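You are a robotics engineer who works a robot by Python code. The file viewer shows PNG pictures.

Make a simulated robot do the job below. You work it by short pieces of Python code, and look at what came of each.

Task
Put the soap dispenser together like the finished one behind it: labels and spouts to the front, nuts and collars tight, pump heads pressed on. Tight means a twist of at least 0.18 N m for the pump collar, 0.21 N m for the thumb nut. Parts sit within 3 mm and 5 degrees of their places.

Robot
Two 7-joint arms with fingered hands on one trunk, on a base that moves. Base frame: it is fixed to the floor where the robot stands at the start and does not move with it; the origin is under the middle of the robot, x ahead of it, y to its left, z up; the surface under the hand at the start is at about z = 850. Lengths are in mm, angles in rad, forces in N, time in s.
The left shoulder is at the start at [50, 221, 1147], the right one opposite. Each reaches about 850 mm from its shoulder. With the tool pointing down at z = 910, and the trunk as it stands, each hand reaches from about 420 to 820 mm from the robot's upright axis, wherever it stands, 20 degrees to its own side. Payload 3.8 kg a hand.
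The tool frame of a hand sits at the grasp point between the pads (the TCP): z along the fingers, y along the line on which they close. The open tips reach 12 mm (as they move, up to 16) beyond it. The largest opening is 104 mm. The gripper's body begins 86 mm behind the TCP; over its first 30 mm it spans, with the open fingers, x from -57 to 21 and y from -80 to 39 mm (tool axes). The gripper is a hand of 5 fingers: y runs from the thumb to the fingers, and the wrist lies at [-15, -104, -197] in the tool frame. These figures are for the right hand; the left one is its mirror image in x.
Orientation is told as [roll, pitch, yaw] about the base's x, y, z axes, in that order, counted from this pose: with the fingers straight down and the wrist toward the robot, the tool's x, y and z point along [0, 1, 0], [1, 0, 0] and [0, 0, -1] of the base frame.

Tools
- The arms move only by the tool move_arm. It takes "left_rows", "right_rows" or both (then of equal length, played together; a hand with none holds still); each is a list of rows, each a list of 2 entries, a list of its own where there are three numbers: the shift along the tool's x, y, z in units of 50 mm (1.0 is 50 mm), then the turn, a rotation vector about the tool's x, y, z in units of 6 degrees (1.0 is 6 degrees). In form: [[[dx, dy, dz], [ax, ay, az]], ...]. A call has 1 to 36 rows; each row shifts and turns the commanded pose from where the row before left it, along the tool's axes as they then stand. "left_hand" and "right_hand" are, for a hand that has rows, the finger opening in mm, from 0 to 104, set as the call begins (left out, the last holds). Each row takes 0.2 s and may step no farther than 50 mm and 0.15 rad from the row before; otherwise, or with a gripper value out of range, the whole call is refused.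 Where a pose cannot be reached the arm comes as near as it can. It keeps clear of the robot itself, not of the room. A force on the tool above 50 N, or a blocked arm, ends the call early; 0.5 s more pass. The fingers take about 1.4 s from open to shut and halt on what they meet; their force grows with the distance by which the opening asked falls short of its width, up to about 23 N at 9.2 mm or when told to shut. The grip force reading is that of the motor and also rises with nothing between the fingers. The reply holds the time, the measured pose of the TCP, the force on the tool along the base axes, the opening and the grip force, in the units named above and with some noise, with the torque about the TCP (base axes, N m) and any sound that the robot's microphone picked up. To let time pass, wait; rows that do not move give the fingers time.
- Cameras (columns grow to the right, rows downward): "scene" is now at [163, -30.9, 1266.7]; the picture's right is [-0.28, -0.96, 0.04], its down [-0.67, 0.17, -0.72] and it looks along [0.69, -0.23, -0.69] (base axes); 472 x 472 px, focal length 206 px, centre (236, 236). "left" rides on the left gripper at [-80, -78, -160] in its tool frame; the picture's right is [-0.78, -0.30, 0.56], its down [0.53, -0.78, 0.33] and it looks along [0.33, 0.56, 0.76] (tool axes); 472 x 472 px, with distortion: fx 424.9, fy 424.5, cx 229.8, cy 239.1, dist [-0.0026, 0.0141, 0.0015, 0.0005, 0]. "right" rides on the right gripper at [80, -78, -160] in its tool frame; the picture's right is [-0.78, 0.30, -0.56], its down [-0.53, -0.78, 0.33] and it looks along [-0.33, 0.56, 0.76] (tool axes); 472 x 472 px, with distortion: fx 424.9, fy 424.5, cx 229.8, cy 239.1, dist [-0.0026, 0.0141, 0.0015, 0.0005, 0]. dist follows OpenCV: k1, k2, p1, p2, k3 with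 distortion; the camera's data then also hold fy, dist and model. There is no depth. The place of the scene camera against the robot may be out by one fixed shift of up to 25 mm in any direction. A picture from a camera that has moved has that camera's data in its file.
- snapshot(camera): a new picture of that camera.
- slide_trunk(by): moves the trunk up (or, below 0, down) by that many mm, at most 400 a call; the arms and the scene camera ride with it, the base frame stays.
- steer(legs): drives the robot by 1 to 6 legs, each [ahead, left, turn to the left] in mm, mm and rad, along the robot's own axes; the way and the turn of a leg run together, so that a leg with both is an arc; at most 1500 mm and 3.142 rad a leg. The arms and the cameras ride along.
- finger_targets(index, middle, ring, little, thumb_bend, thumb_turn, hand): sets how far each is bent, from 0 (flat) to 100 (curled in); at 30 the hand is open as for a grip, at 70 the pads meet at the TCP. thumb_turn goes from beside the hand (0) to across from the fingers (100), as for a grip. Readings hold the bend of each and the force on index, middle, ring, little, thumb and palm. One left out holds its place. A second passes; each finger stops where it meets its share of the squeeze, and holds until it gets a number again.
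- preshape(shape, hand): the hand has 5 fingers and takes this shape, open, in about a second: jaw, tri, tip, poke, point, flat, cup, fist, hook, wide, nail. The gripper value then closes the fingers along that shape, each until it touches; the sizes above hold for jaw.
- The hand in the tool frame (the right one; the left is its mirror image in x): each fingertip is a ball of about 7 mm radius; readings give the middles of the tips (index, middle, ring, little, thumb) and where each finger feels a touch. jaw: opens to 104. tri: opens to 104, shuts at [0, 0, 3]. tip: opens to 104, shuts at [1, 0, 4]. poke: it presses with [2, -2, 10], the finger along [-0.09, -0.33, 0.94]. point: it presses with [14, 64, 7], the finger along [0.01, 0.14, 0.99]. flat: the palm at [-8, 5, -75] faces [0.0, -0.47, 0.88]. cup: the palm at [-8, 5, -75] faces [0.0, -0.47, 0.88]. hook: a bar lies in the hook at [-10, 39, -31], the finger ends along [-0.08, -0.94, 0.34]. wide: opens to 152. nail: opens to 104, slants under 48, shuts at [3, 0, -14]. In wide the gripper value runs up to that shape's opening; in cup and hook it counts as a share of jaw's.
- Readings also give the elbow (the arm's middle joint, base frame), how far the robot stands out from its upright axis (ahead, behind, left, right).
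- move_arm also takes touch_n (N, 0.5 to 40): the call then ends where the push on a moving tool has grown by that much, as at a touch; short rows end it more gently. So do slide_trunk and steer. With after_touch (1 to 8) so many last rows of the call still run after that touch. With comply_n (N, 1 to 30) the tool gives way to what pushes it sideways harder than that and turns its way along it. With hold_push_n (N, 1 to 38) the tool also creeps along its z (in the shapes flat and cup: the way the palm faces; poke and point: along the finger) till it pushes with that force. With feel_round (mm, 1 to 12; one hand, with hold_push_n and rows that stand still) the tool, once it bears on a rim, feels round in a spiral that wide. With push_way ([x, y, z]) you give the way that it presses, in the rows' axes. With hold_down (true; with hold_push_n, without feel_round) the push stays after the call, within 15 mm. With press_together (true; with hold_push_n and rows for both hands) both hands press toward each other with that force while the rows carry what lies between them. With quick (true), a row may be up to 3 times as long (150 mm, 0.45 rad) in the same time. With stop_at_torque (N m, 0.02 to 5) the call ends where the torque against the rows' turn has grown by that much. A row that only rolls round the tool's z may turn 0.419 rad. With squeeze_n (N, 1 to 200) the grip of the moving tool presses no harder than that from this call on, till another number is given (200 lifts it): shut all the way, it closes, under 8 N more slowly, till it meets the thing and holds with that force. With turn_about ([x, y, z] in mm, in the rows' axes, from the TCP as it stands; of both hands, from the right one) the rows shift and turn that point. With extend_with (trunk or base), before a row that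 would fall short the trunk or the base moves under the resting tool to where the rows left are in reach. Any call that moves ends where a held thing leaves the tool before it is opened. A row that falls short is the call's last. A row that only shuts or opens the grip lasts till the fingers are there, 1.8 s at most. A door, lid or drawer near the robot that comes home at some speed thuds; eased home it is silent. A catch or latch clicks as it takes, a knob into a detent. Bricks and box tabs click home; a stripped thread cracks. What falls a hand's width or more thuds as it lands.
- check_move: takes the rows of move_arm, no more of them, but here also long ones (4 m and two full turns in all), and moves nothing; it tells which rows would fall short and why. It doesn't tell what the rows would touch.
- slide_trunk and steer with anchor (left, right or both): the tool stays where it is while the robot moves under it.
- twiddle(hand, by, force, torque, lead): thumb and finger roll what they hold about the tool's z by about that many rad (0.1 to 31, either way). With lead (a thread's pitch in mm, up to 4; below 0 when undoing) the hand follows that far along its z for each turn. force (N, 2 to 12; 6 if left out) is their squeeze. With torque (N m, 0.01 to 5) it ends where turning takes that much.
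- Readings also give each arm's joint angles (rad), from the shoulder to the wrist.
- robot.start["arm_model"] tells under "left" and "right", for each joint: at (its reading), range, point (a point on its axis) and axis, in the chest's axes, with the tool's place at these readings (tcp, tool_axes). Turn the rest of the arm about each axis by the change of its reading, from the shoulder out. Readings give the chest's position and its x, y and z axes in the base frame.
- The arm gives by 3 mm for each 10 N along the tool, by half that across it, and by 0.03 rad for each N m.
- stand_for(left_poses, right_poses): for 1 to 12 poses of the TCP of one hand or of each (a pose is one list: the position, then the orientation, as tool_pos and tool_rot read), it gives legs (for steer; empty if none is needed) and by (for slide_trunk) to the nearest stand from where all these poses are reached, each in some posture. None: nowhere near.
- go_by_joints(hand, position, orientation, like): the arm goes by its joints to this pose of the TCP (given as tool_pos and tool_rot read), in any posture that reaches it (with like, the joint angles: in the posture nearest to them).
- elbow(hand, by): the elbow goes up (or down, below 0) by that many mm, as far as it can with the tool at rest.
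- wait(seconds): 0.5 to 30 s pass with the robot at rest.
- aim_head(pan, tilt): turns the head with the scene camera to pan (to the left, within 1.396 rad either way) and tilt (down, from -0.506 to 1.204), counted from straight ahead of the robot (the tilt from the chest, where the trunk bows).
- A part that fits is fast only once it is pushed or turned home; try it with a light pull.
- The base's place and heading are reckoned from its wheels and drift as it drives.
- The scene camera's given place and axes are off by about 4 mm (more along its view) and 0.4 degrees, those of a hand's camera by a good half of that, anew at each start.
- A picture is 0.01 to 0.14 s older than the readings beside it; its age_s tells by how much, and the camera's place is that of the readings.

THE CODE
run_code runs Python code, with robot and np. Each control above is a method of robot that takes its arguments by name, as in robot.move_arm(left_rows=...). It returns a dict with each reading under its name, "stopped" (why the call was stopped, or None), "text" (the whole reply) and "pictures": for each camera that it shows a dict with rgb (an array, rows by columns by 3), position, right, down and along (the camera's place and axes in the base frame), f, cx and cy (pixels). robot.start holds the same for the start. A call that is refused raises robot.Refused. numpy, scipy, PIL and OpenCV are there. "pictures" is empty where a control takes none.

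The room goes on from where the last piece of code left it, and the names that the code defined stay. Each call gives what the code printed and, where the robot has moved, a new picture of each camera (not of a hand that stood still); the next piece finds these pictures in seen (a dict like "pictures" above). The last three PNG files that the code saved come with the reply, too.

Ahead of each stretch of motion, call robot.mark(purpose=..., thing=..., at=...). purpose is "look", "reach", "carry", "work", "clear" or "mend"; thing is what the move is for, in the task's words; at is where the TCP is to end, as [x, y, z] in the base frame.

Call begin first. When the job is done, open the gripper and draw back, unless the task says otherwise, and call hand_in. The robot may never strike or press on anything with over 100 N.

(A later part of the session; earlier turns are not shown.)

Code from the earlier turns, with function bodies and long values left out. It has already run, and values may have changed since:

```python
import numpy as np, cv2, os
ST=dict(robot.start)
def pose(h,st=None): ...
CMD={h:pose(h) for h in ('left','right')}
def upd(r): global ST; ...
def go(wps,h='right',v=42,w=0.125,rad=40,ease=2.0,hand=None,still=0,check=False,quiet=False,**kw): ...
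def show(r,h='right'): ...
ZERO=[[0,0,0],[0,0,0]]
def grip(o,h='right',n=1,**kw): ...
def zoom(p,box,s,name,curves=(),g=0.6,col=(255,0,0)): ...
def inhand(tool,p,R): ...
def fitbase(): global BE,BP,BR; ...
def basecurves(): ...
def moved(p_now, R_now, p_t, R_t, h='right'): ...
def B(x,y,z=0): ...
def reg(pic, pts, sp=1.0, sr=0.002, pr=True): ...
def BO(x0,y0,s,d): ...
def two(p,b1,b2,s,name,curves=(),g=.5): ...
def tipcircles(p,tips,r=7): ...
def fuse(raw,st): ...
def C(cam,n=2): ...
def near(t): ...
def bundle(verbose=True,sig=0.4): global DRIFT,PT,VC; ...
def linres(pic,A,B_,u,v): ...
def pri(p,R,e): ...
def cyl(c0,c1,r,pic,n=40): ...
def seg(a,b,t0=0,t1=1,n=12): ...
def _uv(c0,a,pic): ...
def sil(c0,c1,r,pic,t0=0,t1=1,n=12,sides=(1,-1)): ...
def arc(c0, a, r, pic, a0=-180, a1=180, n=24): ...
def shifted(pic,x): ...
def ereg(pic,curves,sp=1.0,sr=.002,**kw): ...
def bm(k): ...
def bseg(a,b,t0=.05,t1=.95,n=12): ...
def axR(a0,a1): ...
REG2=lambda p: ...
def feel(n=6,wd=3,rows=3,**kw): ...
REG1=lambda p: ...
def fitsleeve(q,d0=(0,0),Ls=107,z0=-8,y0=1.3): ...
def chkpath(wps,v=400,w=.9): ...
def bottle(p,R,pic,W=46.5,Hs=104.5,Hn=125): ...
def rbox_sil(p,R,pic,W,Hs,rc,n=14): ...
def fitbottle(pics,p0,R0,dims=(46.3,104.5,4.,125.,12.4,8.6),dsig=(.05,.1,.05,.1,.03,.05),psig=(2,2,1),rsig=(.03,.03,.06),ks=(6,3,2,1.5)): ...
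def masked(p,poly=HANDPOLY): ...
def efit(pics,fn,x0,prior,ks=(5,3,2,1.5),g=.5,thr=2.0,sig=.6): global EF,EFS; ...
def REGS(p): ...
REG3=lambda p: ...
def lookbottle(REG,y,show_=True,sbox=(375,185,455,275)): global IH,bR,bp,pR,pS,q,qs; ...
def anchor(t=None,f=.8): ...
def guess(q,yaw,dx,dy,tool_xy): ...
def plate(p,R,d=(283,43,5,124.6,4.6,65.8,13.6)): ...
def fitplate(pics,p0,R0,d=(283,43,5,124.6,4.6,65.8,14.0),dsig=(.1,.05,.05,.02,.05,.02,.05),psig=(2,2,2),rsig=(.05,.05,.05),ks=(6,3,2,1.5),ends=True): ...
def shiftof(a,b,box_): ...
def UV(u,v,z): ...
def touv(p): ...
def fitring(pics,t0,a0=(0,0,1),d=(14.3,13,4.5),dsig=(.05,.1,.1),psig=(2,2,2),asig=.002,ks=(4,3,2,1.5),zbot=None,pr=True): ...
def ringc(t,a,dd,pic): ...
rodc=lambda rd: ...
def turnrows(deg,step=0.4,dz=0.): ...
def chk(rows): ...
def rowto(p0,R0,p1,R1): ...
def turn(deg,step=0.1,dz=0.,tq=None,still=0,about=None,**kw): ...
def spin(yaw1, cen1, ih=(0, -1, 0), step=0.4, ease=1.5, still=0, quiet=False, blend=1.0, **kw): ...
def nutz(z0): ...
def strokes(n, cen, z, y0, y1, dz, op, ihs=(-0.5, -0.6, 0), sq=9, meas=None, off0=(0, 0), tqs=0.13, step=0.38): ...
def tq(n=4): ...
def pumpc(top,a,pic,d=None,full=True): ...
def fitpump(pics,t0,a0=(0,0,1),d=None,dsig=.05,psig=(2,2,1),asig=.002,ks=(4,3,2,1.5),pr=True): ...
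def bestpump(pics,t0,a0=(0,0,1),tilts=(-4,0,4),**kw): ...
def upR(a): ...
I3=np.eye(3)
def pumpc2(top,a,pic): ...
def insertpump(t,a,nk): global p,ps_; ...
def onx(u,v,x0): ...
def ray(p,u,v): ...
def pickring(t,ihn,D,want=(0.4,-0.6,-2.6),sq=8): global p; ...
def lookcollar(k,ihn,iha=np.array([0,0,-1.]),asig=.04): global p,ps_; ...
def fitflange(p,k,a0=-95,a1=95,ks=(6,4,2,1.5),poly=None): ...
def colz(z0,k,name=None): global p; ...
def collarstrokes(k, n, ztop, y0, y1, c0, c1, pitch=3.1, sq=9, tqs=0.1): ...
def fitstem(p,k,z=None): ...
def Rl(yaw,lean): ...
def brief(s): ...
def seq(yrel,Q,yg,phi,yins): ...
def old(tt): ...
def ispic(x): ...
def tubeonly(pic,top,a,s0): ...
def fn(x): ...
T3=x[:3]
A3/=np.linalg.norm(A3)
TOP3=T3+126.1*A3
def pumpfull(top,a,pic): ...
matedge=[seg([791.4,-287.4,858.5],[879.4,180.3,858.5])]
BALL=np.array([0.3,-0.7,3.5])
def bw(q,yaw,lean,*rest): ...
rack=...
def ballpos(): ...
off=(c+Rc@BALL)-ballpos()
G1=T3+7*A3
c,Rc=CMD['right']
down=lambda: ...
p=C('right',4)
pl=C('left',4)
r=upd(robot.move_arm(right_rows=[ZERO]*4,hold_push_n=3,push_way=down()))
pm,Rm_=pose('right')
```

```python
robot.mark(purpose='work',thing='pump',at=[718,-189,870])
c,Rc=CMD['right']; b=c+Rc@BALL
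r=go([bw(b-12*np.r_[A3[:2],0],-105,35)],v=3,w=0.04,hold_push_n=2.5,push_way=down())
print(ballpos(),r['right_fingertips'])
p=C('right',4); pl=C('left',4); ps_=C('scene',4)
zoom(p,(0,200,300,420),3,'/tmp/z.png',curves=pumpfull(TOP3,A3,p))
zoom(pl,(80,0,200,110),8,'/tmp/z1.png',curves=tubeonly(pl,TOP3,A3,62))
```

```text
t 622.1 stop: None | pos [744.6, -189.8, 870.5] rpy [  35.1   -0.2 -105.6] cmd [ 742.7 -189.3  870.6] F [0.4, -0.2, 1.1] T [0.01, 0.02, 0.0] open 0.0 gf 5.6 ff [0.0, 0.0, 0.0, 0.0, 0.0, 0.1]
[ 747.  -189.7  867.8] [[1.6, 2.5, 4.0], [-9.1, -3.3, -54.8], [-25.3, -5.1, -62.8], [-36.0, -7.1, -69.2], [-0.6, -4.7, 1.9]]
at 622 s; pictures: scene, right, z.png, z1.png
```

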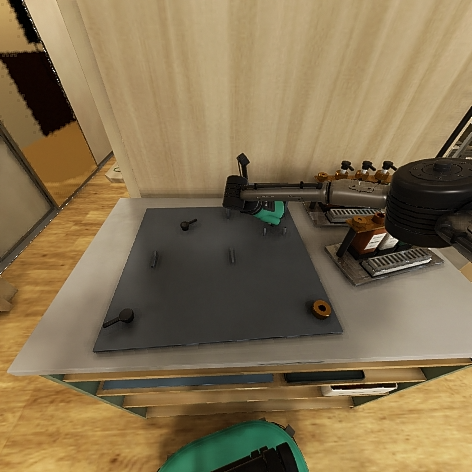

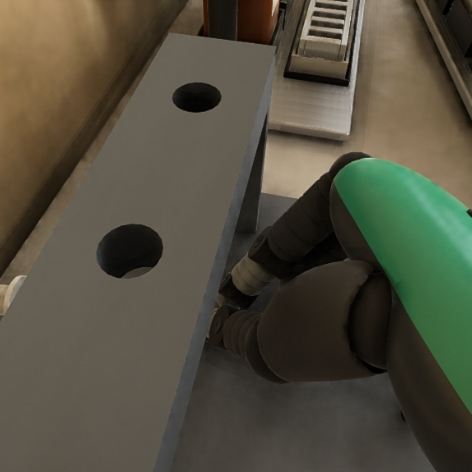

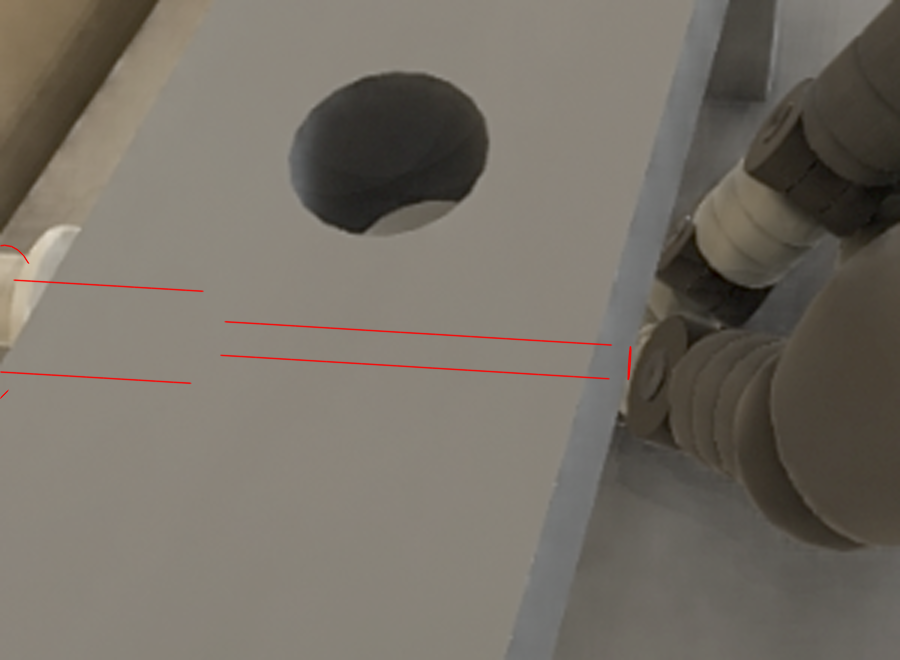

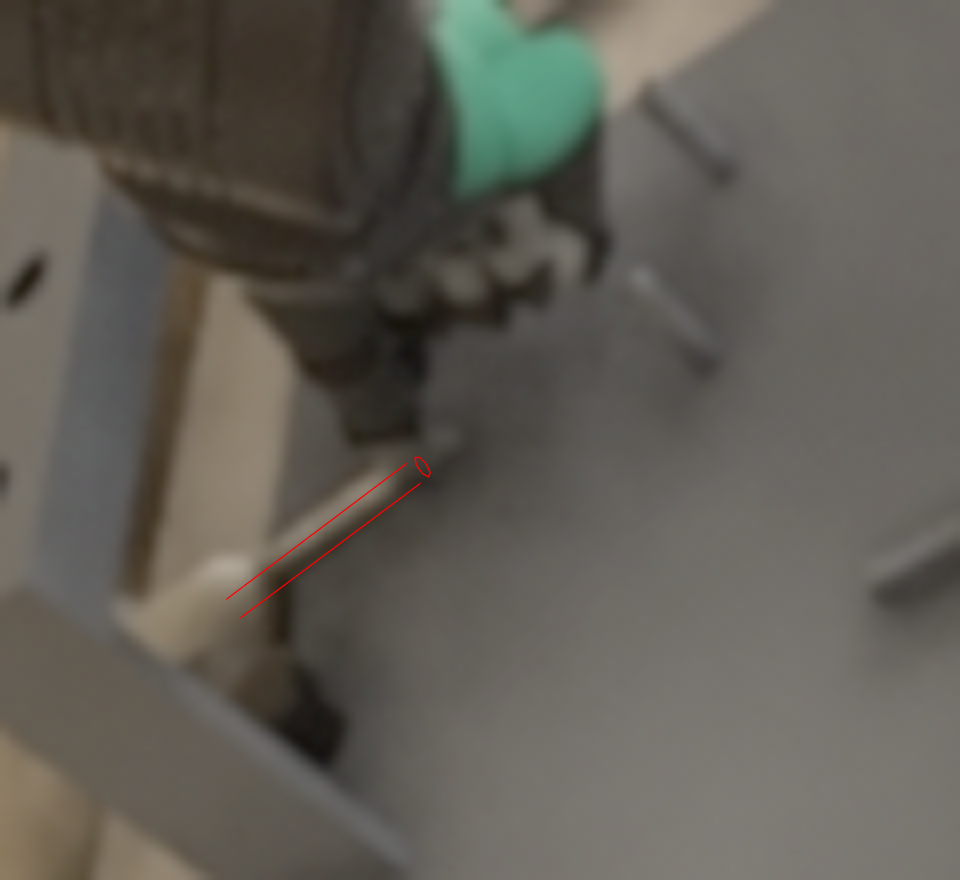

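```python
c,Rc=CMD['right']; b=c+Rc@BALL
r=go([bw(b-28.5*np.r_[A3[:2],0],-105,21)],v=4,w=0.04,hold_push_n=2.5,push_way=list(Rl(-105,28).T@np.array([0,0,-1.])))
print(ballpos(),r['right_fingertips'])
p=C('right',6); pl=C('left',6); ps_=C('scene',4)
tip=T3-40*np.r_[A3[:2],0]; A=np.array([0.997,-0.045,0.068]); top=tip+126*A
zoom(p,(0,200,300,420),3,'/tmp/z.png',curves=pumpfull(top,A,p))
zoom(pl,(80,0,200,110),8,'/tmp/z1.png',curves=pumpfull(top,A,pl)+matedge)
```

```text
t 624.2 stop: None | pos [716.8, -187.3, 871.5] rpy [  21.2   -0.1 -105.5] cmd [ 714.9 -188.7  871.7] F [0.5, -0.5, 3.0] T [-0.04, 0.01, 0.04] open 0.0 gf 4.5 ff [0.1, 0.0, 0.1, 0.0, 0.0, 0.1]
[ 718.5 -187.   868.3] [[1.6, 2.5, 4.0], [-9.1, -3.3, -54.8], [-25.3, -5.1, -62.8], [-36.0, -7.1, -69.2], [-0.3, -4.8, 3.2]]
at 624 s; pictures: scene, right, z.png, z1.png
```

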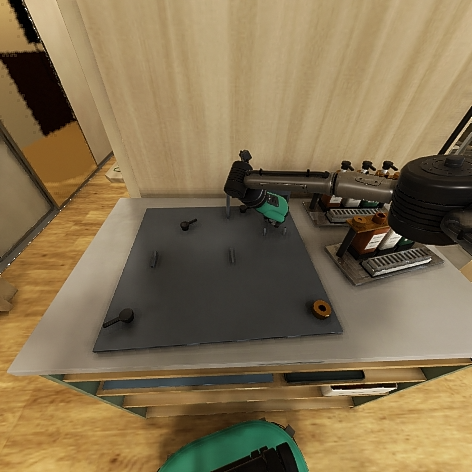

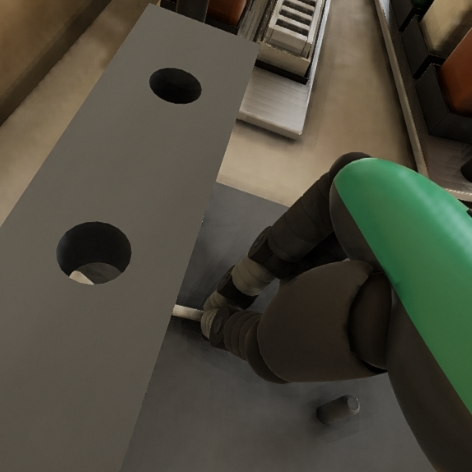

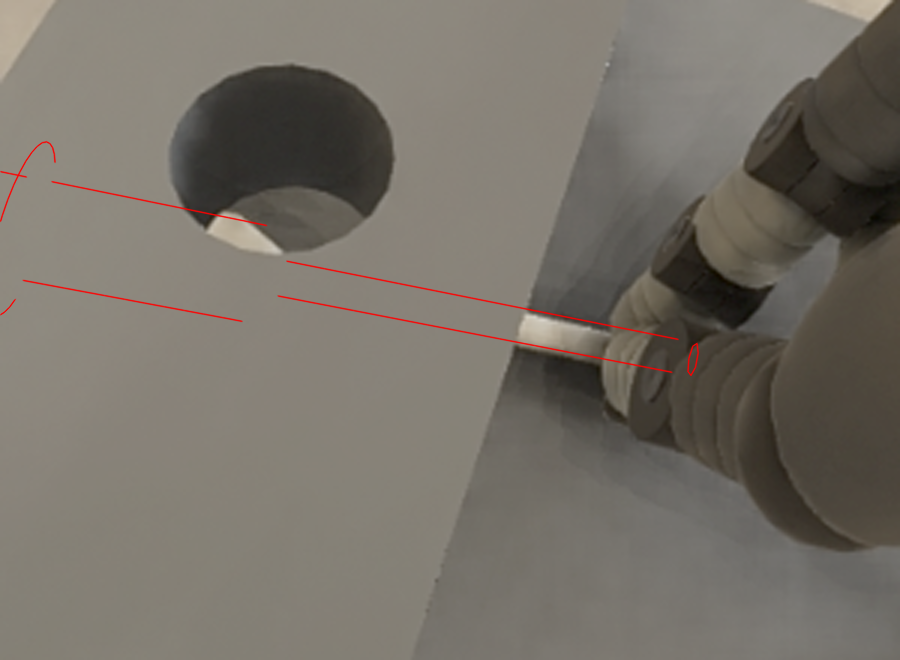

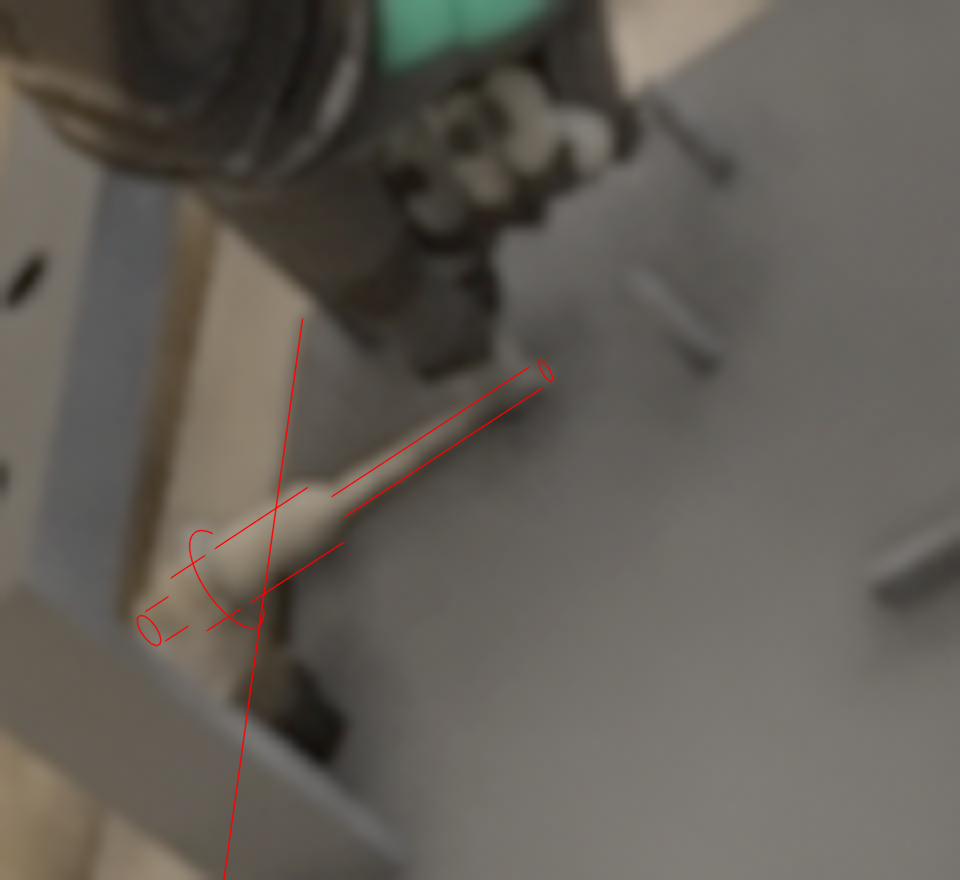

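```python
print(p['tool'][0]+p['tool'][1]@BALL, ballpos())
robot.mark(purpose='reach',thing='pump',at=[764,-191,870])
c,Rc=CMD['right']; b=c+Rc@BALL; off=b-ballpos(); print(off)
off=np.array([-2.2,-0.6,0.])
r=go([bw(b+[1,0,7],-105,22,4),bw(np.array([742,-190.8,874.5])+off,-105,33,10),bw(np.array([767,-192.1,872])+off,-105,42)],v=8,w=0.06,hand=15,touch_n=3.5)
print(ballpos(),r['right_fingertips'])
p=C('right',6); pl=C('left',6)
tip=np.array([713.5,-189.2,861.1]); top=tip+126*np.array([0.997,-0.053,0.064]); A=(top-tip)/126
zoom(p,(0,200,330,420),3,'/tmp/z.png',curves=pumpfull(top,A,p)+[(p['tool'][0]+p['tool'][1]@BALL)[None]])
zoom(pl,(80,0,200,110),8,'/tmp/z1.png',curves=pumpfull(top,A,pl)+matedge)
print(p['tool'][0]+p['tool'][1]@BALL)
```

```text
[ 718.9 -187.4  868.6] [ 718.5 -187.   868.3]
[-1.9 -1.4  0.2]
t 627.0 stop: None | pos [763.8, -193.5, 873.4] rpy [  41.9   -0.2 -105.5] cmd [ 762.1 -192.7  874.4] F [-0.8, -0.4, 0.2] T [-0.02, 0.02, -0.03] open 16.4 gf 0.0 ff [0.1, 0.0, 0.0, 0.0, 0.1, 0.0]
[ 766.5 -193.5  871. ] [[-0.4, 14.0, 4.4], [-9.3, -3.2, -47.7], [-25.5, -7.1, -54.9], [-35.9, -9.0, -61.2], [-0.2, -14.8, 3.3]]
[ 767.1 -194.1  871. ]
at 627 s; pictures: scene, right, z.png, z1.png
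```

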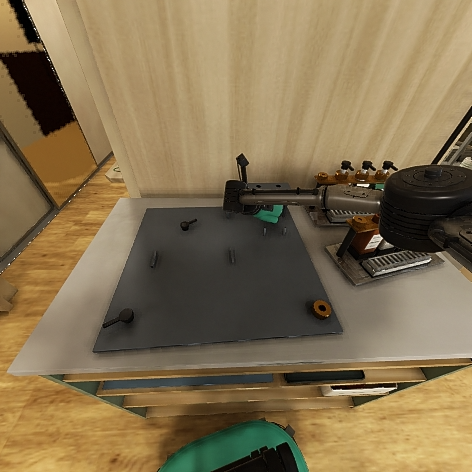

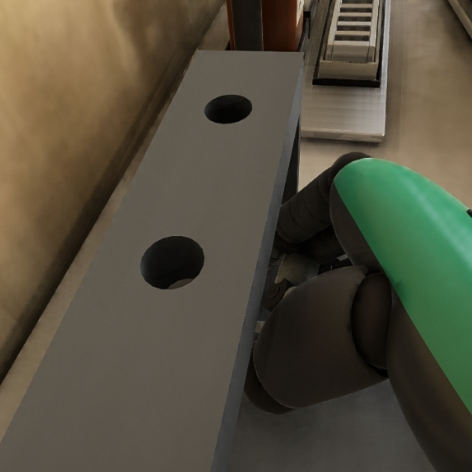

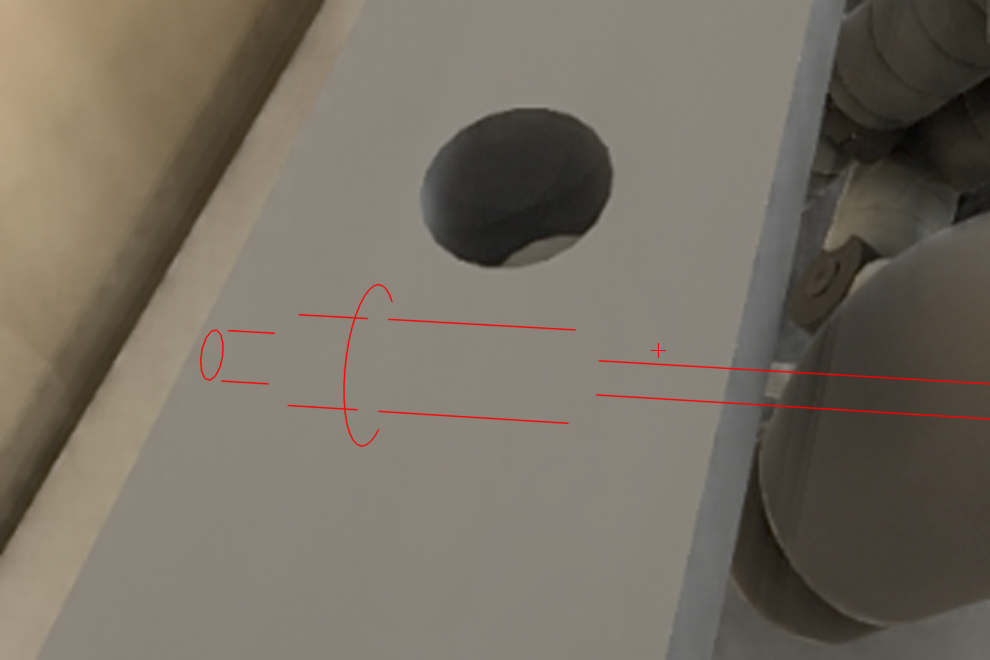

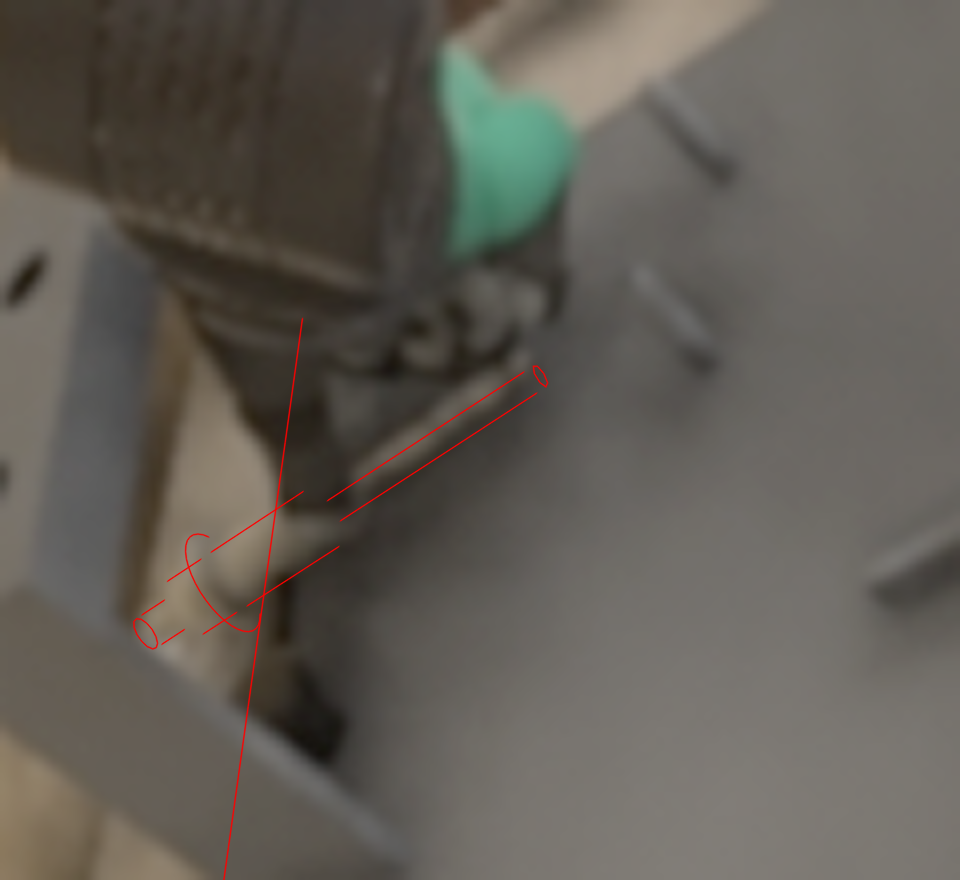

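```python
import inspect
print(CMD); print(ballpos())
r1=robot.snapshot(camera='right'); r2=robot.snapshot(camera='scene')
from PIL import Image
Image.fromarray(r1['pictures']['right']['rgb']).resize((944,944),Image.LANCZOS).save('r.png')
Image.fromarray(r2['pictures']['scene']['rgb']).resize((944,944),Image.LANCZOS).save('s.png')
print(r1['text'])
```

```text
{'left': (array([ 485.,  470., 1100.]), array([[ 1. ,  0.2, -0. ],
       [ 0.2, -1. ,  0. ],
       [ 0. , -0. , -1. ]])), 'right': (array([ 762.1, -192.7,  874.4]), array([[ 0.7, -0.3,  0.6],
       [-0.2, -1. , -0.2],
       [ 0.7,  0. , -0.7]]))}
[ 766.5 -193.5  871. ]
taken
at 627 s; pictures: r.png, s.png
```

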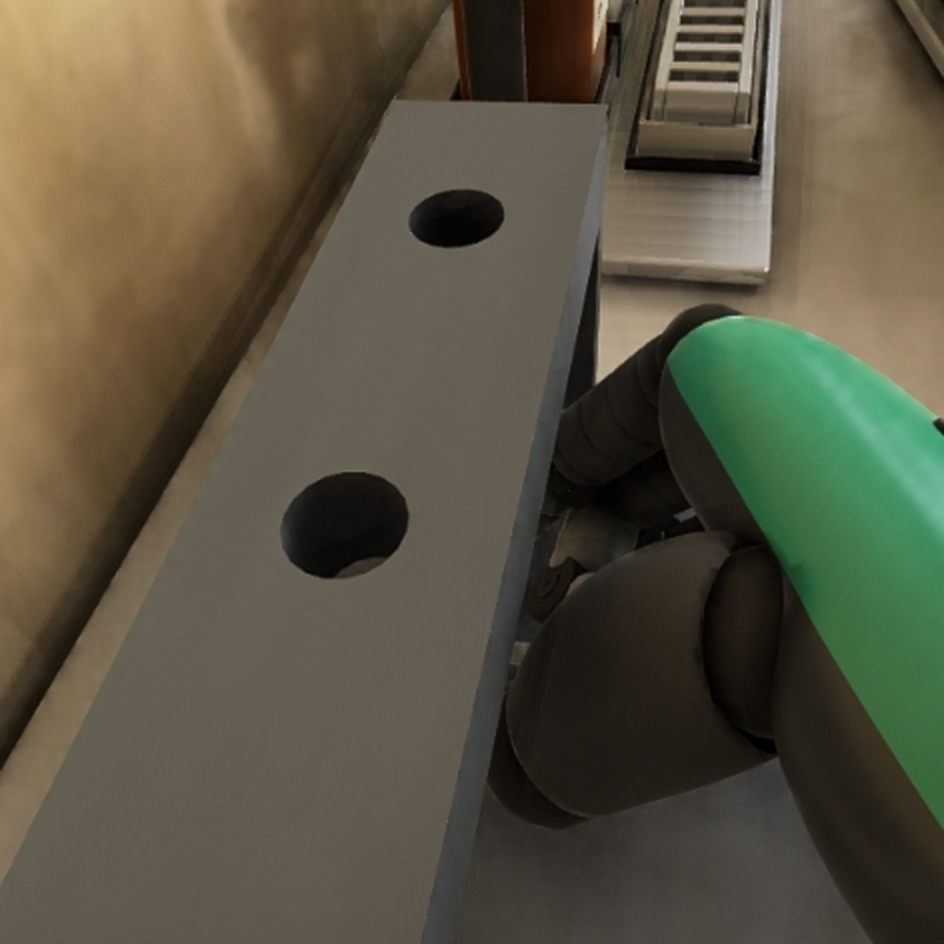

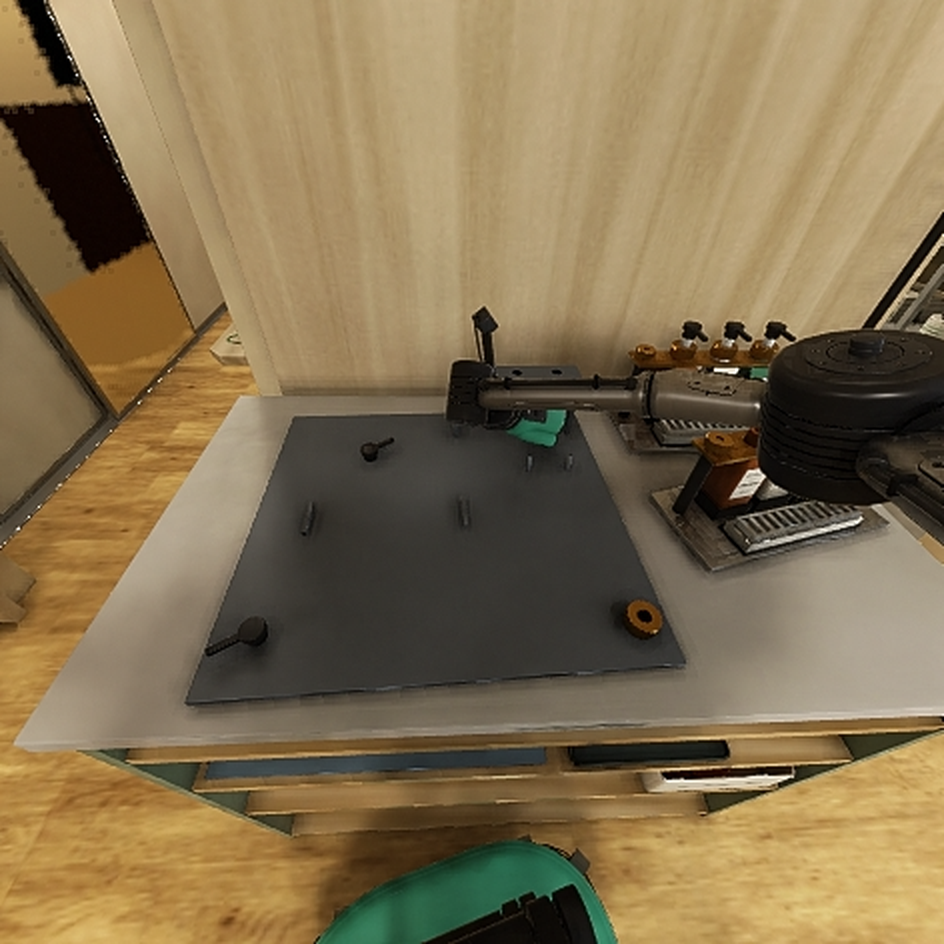

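```python
pl=C('left',3)
zoom(pl,(80,0,200,110),8,'l.png')
import dis
print(np.round(Rl(-105,42),3))
print(np.round(down(),3))
print(ST.keys() if isinstance(ST,dict) else type(ST))
for k in ST: print(k, ST[k] if not isinstance(ST[k],dict) else {kk:(vv if kk not in('text','pictures') else '...') for kk,vv in ST[k].items()})
print(bw(np.array([767,-193,870.]),-105,42))
```

```text
243, 0.716, -1.616, 3.004]
right_elbow [414.4, -247.1, 1117.3]
trunk travel left (down, up) [-231.0, 225.0]
robot x, y, heading [95.1, 81.7, -0.002]
stands out [690.0, 384.0, 568.0, 406.0]
chest position [101.9, 80.9, 1158.2]
chest axes [[0.991, 0.0014, -0.1341], [-0.0014, 1.0, 0.0], [0.1341, 0.0002, 0.991]]
head pan, tilt [-0.288, 0.628]
pictures {'scene': {'position': array([ 163. ,  -30.9, 1266.7]), 'right': array([-0.3, -1. ,  0. ]), 'down': array([-0.7,  0.2, -0.7]), 'along': array([ 0.7, -0.2, -0.7]), 'f': 206.4, 'cx': 236.0, 'cy': 236.0, 'age_s': 0.115, 'rgb': array([[[ 96,  77,  51],
        [ 76,  60,  38],
        [ 45,  32,  15],
        ...,
        [202, 178, 141],
        [200, 177, 138],
        [198, 176, 135]],

       [[103,  83,  56],
        [ 93,  76,  52],
        [ 65,  51,  32],
        ...,
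        [199, 176, 138],
        [201, 178, 138],
        [198, 176, 133]],

       [[ 99,  78,  49],
        [107,  88,  62],
        [ 72,  57,  35],
        ...,
        [200, 178, 138],
        [201, 179, 138],
        [195, 172, 128]],

       ...,

       [[188, 143,  71],
        [187, 141,  70],
        [187, 141,  69],
        ...,
        [227, 201, 135],
        [232, 207, 141],
        [231, 207, 143]],

       [[187, 141,  69],
        [187, 140,  69],
        [186, 140,  68],
        ...,
        [221, 194, 126],
        [223, 195, 128],
        [225, 198, 132]],

       [[185, 139,  67],
        [184, 138,  66],
        [182, 136,  65],
        ...,
        [221, 192, 123],
        [218, 188, 119],
        [215, 186, 117]]], shape=(472, 472, 3), dtype=uint8)}, 'right': {'position': array([ 312.9, -271.3, 1324.2]), 'right': array([ 0.3, -0.8,  0.6]), 'down': array([-0.8, -0.5, -0.3]), 'along': array([ 0.6, -0.3, -0.8]), 'f': 424.9, 'cx': 229.8, 'cy': 239.1, 'fy': 424.5, 'dist': array([-0.,  0.,  0.,  0.,  0.]), 'model': 'radial', 'age_s': 0.098, 'rgb': array([[[ 62,  58,  54],
        [ 64,  61,  57],
        [ 63,  61,  57],
        ...,
        [182, 160, 118],
        [183, 161, 118],
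        [185, 162, 120]],

       [[ 64,  61,  56],
        [ 66,  63,  58],
        [ 64,  62,  57],
        ...,
        [184, 162, 120],
        [183, 161, 119],
        [185, 162, 121]],

       [[ 67,  65,  59],
        [ 66,  64,  59],
        [ 65,  63,  58],
        ...,
        [182, 160, 118],
        [184, 162, 120],
        [187, 164, 123]],

       ...,

       [[143, 132, 117],
        [143, 131, 116],
        [143, 132, 115],
        ...,
        [ 48,  42,  32],
        [ 50,  43,  33],
        [ 50,  42,  33]],

       [[142, 131, 115],
        [144, 133, 116],
        [144, 133, 116],
        ...,
        [ 49,  43,  34],
        [ 49,  42,  33],
        [ 50,  42,  34]],

       [[145, 134, 118],
        [144, 133, 116],
        [145, 134, 116],
        ...,
        [ 51,  44,  35],
        [ 50,  43,  34],
        [ 49,  42,  33]]], shape=(472, 472, 3), dtype=uint8)}, 'left': {'position': array([ 418.3,  -74.7, 1310. ]), 'right': array([-0.3, -0.8, -0.6]), 'down': array([-0.8,  0.5, -0.3]), 'along': array([ 0.6,  0.3, -0.8]), 'f': 424.9, 'cx': 229.8, 'cy': 239.1, 'fy': 424.5, 'dist': array([-0.,  0.,  0.,  0.,  0.]), 'model': 'radial', 'age_s': 0.1, 'rgb': array([[[183, 155, 111],
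        [185, 157, 112],
        [185, 157, 112],
        ...,
        [ 76,  71,  65],
        [ 75,  71,  65],
        [ 74,  70,  63]],

       [[184, 156, 112],
        [184, 155, 111],
        [184, 155, 111],
        ...,
        [ 76,  71,  65],
        [ 75,  71,  65],
        [ 76,  73,  65]],

       [[184, 155, 111],
        [184, 155, 111],
        [185, 156, 112],
        ...,
        [ 76,  71,  65],
        [ 76,  72,  66],
        [ 76,  72,  65]],

       ...,

       [[ 51,  49,  47],
        [ 49,  48,  45],
        [ 49,  48,  45],
        ...,
        [ 49,  48,  43],
        [ 48,  47,  42],
        [ 49,  48,  43]],

       [[ 49,  48,  46],
        [ 49,  49,  46],
        [ 49,  49,  46],
        ...,
        [ 49,  47,  43],
        [ 49,  48,  43],
        [ 50,  48,  43]],

       [[ 49,  48,  47],
        [ 49,  49,  47],
        [ 49,  49,  46],
        ...,
        [ 50,  48,  44],
        [ 49,  46,  42],
        [ 50,  47,  42]]], shape=(472, 472, 3), dtype=uint8)}}
arm_model {'left': {'at': [1.67307, 0.27646, -0.92468, 1.73748, 0.92433, -2.0101, 1.09066], 'range': [[-1.15192, 2.96706], [-0.40143, 2.56563], [-2.56563, 2.56563], [0.03491, 2.51327], [-2.86234, 2.86234], [-2.00713, 2.00713], [-3.00197, 3.00197]], 'point': [[39.7, 152.2, 0.2], [39.7, 221.2, 0.2], [123.6, 245.1, 8.8], [323.8, 278.2, 47.3], [351.8, 198.1, 115.9], [350.5, 19.1, 248.9], [389.5, 19.1, 210.0]], 'axis': [[0.0, -1.0, 0.0001], [-0.1024, 0.0001, 0.9947], [-0.957, -0.2729, -0.0985], [0.2452, -0.5794, -0.7773], [0.0058, 0.8027, -0.5964], [-0.6261, -0.4622, -0.628], [-0.7082, -0.0001, 0.706]], 'slides': [False, False, False, False, False, False, False], 'tcp': [481.7, 4.1, 68.3], 'tool_axes': [[-0.0003, 1.0, -0.0001], [0.9901, 0.0003, 0.1407], [0.1407, -0.0001, -0.9901]]},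 'right': {'at': [0.83497, 1.9614, -0.12828, 2.14117, 1.86715, -1.30219, 0.49585], 'range': [[-1.15192, 2.96706], [-0.40143, 2.56563], [-2.56563, 2.56563], [0.03491, 2.51327], [-2.86234, 2.86234], [-2.00713, 2.00713], [-3.00197, 3.00197]], 'point': [[39.7, -152.0, 0.2], [39.7, -221.0, 0.3], [15.0, -302.0, 22.6], [-20.4, -492.4, 94.3], [67.1, -468.1, 154.6], [242.5, -365.9, 247.0], [281.5, -365.9, 208.2]], 'axis': [[0.0, -1.0, 0.0001], [-0.6711, -0.0001, -0.7414], [-0.2823, -0.9247, 0.2556], [-0.5941, 0.3777, 0.7102], [0.7864, 0.4583, 0.4141], [0.3352, -0.8798, 0.3371], [0.7089, -0.0001, -0.7053]], 'slides': [False, False, False, False, False, False, False], 'tcp': [373.8, -350.9, 66.5], 'tool_axes': [[0.0004, 1.0, 0.0002], [0.9899, -0.0004, 0.1417], [0.1417, 0.0001, -0.9899]]}}
left joints allow a turn about the tool's z of [0.349, -4.189]
right joints allow a turn about the tool's z of [1.571, -6.283]
right_touch [None, None, None, None, [-5.7, -16.0, 11.8]]
stopped in row 8 (right hand) the force on the tool changed by as much as was asked; the commanded pose now lies on the row's line, as far along as the tool got
left_mean force [-0.06, 0.08, -0.18]
right_mean force [0.19, 0.8, 2.65]
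stopped in row 5 (right hand) the force on the tool changed by as much as was asked; the commanded pose now lies on the row's line, as far along as the tool got
stopped in row 6 (right hand) the force on the tool changed by as much as was asked; the commanded pose now lies on the row's line, as far along as the tool got
stopped in row 4 (right hand) the force on the tool changed by as much as was asked; the commanded pose now lies on the row's line, as far along as the tool got
stopped in row 9 (right hand) the force on the tool changed by as much as was asked; the commanded pose now lies on the row's line, as far along as the tool got
stopped in row 7 (right hand) the force on the tool changed by as much as was asked; the commanded pose now lies on the row's line, as far along as the tool got
stopped in row 12 (right hand) the force on the tool changed by as much as was asked; the commanded pose now lies on the row's line, as far along as the tool got
fingers rolled 22.742
strokes 31
stopped in row 13 (right hand) the torque grew by the amount asked; the commanded pose is now the measured one
stopped in row 11 (right hand) the force on the tool changed by as much as was asked; the commanded pose now lies on the row's line, as far along as the tool got
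stopped in row 10 (right hand) the torque grew by the amount asked; the commanded pose is now the measured one
stopped in row 17 (right hand) the torque grew by the amount asked; the commanded pose is now the measured one
stopped in row 20 (right hand) the torque grew by the amount asked; the commanded pose is now the measured one
(array([ 764.3, -193. ,  872.4]), array([[ 0.7, -0.3,  0.6],
       [-0.2, -1. , -0.2],
       [ 0.7,  0. , -0.7]]))
at 627 s; pictures: l.png
```

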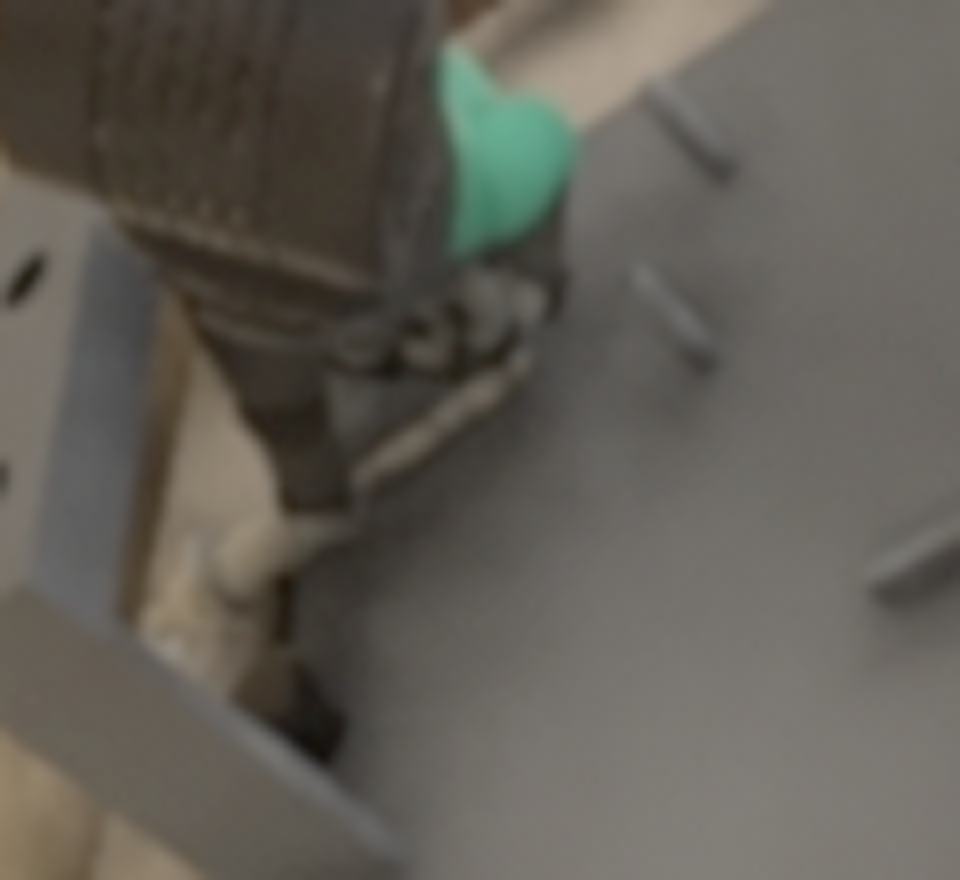

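```python
p0,R0=CMD['right']
robot.mark(purpose='reach',thing='pump',at=[764,-192,870])
s=go([(p0+np.array([0,1.1,-3.2]),R0)],v=12)
print(np.round(ballpos(),1))
s=grip(0,n=3,squeeze_n=8,hold_push_n=5,push_way=[float(v) for v in down()])
print(np.round(ballpos(),1))
print([l for l in s['text'].split('\n')][:3] if isinstance(s,dict) else s)
pl=C('left',3)
zoom(pl,(80,0,200,110),8,'l.png')
```

```text
t 627.7 stop: None | pos [764.3, -192.2, 869.8] rpy [  41.9   -0.2 -105.5] cmd [ 762.1 -191.6  871.2] F [0.1, 0.1, 0.1] T [0.01, -0.02, 0.01] open 16.2 gf 0.2 ff [0.1, 0.1, 0.1, 0.1, 0.7, 0.0]
    right_touch : [None, None, None, None, [-5.9, -16.9, 10.9]]
[ 767.  -192.2  867.4]
t 629.7 stop: None | pos [765.3, -192.0, 868.7] rpy [  42.    -0.2 -105.5] cmd [ 762.1 -191.6  871.2] F [0.4, 0.6, 4.6] T [0.02, -0.05, -0.02] open 0.9 gf 5.0 ff [5.2, 0.1, 0.1, 0.1, 5.5, 0.0]
    left_mean force : [0.39, 0.19, -0.11]
    right_mean force : [0.04, 0.41, 4.2]
    right_touch : [[0.0, 3.1, 4.7], None, None, None, [-1.0, -2.3, 5.5]]
    tips [[2.2, 7.0, 4.0], [-8.2, -3.0, -55.3], [-25.0, -5.4, -62.3], [-36.1, -7.2, -66.8], [0.3, -5.7, 3.5]]
[ 768.  -192.   866.3]
['t: 629.7', 'left_tool_pos: [487.2, 471.7, 1097.7]', 'left_tool_rot: [-0.001, -0.003, -1.397]']
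at 630 s; pictures: scene, right, l.png
```

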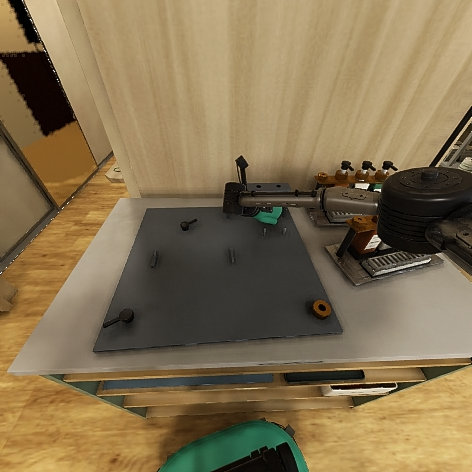

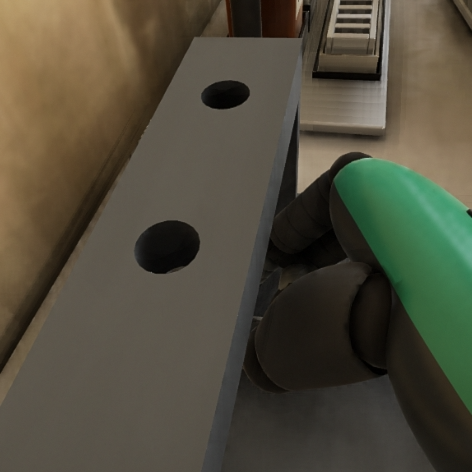

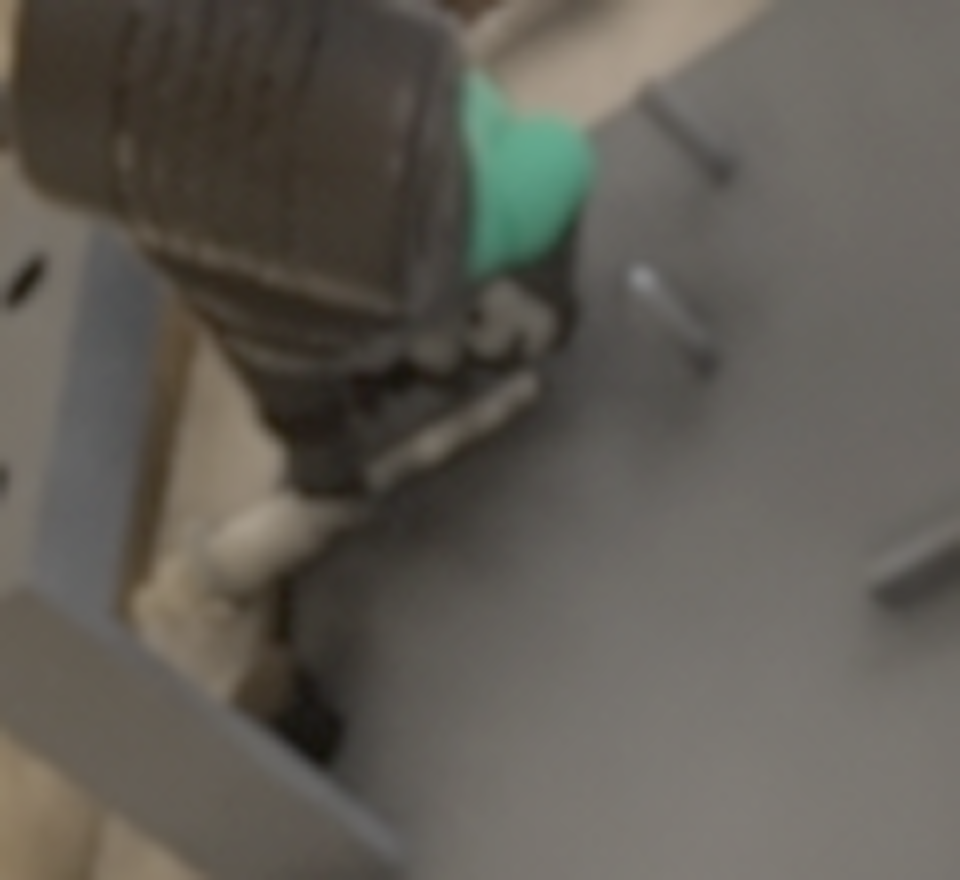

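```python
p0,R0=CMD['right']
print(p0)
zt=R0[:,2]
w1=p0+np.array([-1.0,0.3,5.0])
w2=w1-45*zt
robot.mark(purpose='carry',thing='pump',at=[float(v) for v in w2])
s=go([(w1,R0),(w2,R0)],v=10,rad=6)
print(np.round(ballpos(),1))
pl=C('left',3)
zoom(pl,(80,0,200,110),8,'l.png')
```

```text
[ 762.1 -191.6  871.2]
t 631.0 stop: stopped in row 5 (right hand): the held thing left the tool; the commanded pose is now the measured one | pos [754.4, -189.7, 883.7] rpy [  41.8   -0.2 -105.5] cmd [ 754.4 -189.7  883.7] F [-0.5, 0.0, -0.8] T [0.01, -0.01, 0.0] open 0.0 gf 7.2 ff [0.0, 0.0, 0.1, 0.1, 0.0, 0.0]
[ 757.  -189.7  881.3]
at 631 s; pictures: scene, right, l.png
```

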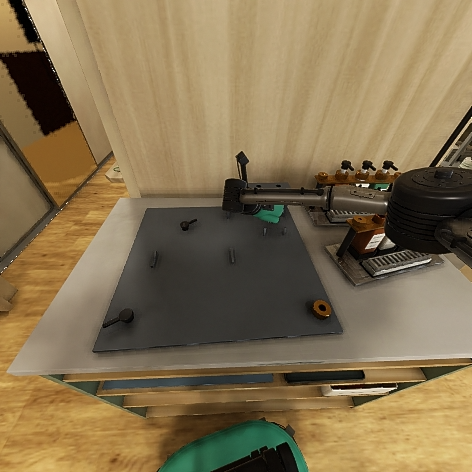

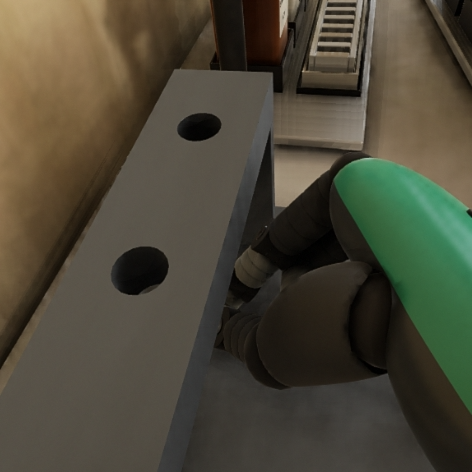

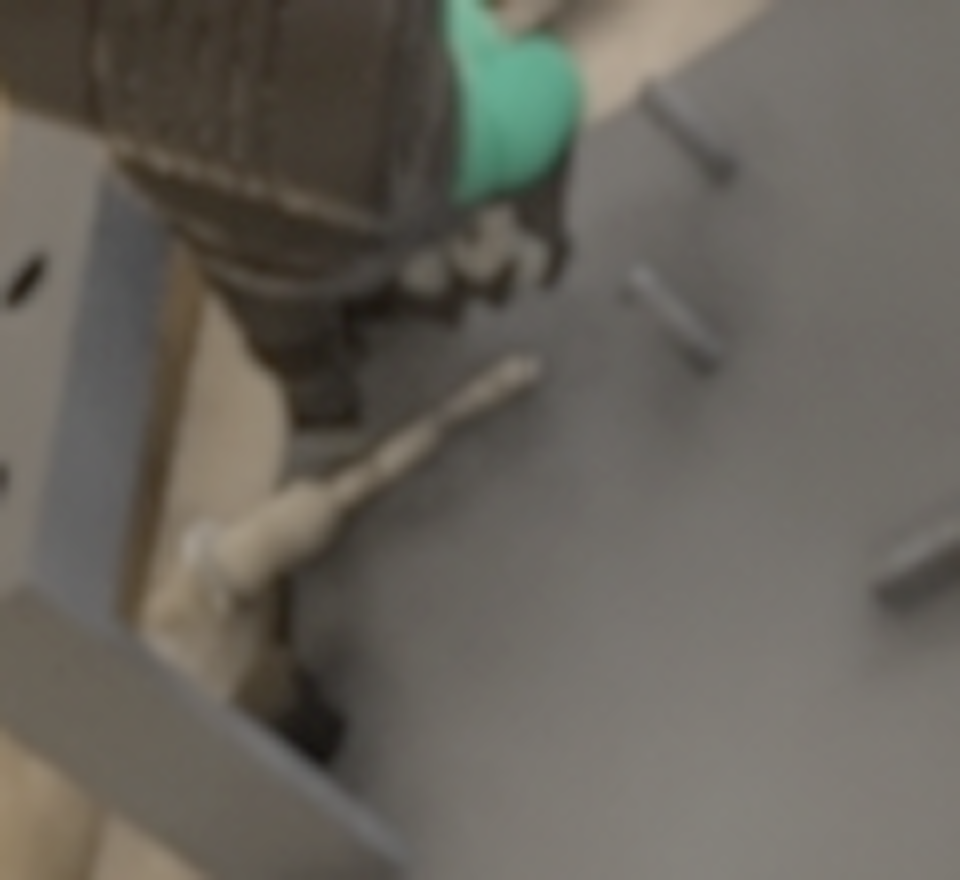

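```python
np.set_printoptions(precision=2,suppress=True)
pl=C('left',4)
tip=np.array([713.5,-189.5,861]); ax=np.array([0.997,-0.053,0.064]); ax/=np.linalg.norm(ax)
top=tip+126*ax
cur=pumpfull(top,-ax,pl)
try:
    zoom(pl,(80,20,170,100),11,'l.png',curves=cur)
except Exception as e: print(e)
zoom(pl,(80,20,170,100),11,'l0.png')
for k in ST:
    if k.startswith('right_') and k not in('right_text',): print(k,ST[k])
for lam in (46,49,52):
  for yw in (-105,-100):
    w=[bw(np.array([774,-191,878.]),yw,lam),bw(np.array([785,-193,868.]),yw,lam)]
    print(lam,yw,chkpath(w))
```

```text
right_tool_pos [754.4, -189.7, 883.7]
right_tool_rot [0.73, -0.003, -1.841]
right_force [-0.5, 0.0, -0.8]
right_torque [0.01, -0.01, 0.0]
right_opening 0.0
right_grasp_force 7.2
right_shape tip
right_bend [71.0, 100.0, 100.0, 100.0, 71.0, 100.0]
right_finger forces [0.0, 0.0, 0.1, 0.1, 0.0, 0.0]
right_fingertips [[2.0, 3.7, 3.0], [-8.4, -2.4, -58.2], [-24.8, -5.4, -64.9], [-36.9, -6.2, -70.2], [-0.4, -2.9, 2.7]]
right_joint angles [1.592, 0.517, -1.792, 1.321, 0.686, -1.676, 3.002]
right_elbow [406.3, -261.4, 1114.9]
right_touch [[0.0, 3.1, 4.7], None, None, None, [-1.0, -2.3, 5.5]]
right_mean force [0.04, 0.41, 4.2]
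46 -105 every row is in reach
46 -100 every row is in reach
49 -105 every row is in reach
49 -100 every row is in reach
52 -105 every row is in reach
52 -100 every row is in reach
at 631 s; pictures: scene, l.png, l0.png
```

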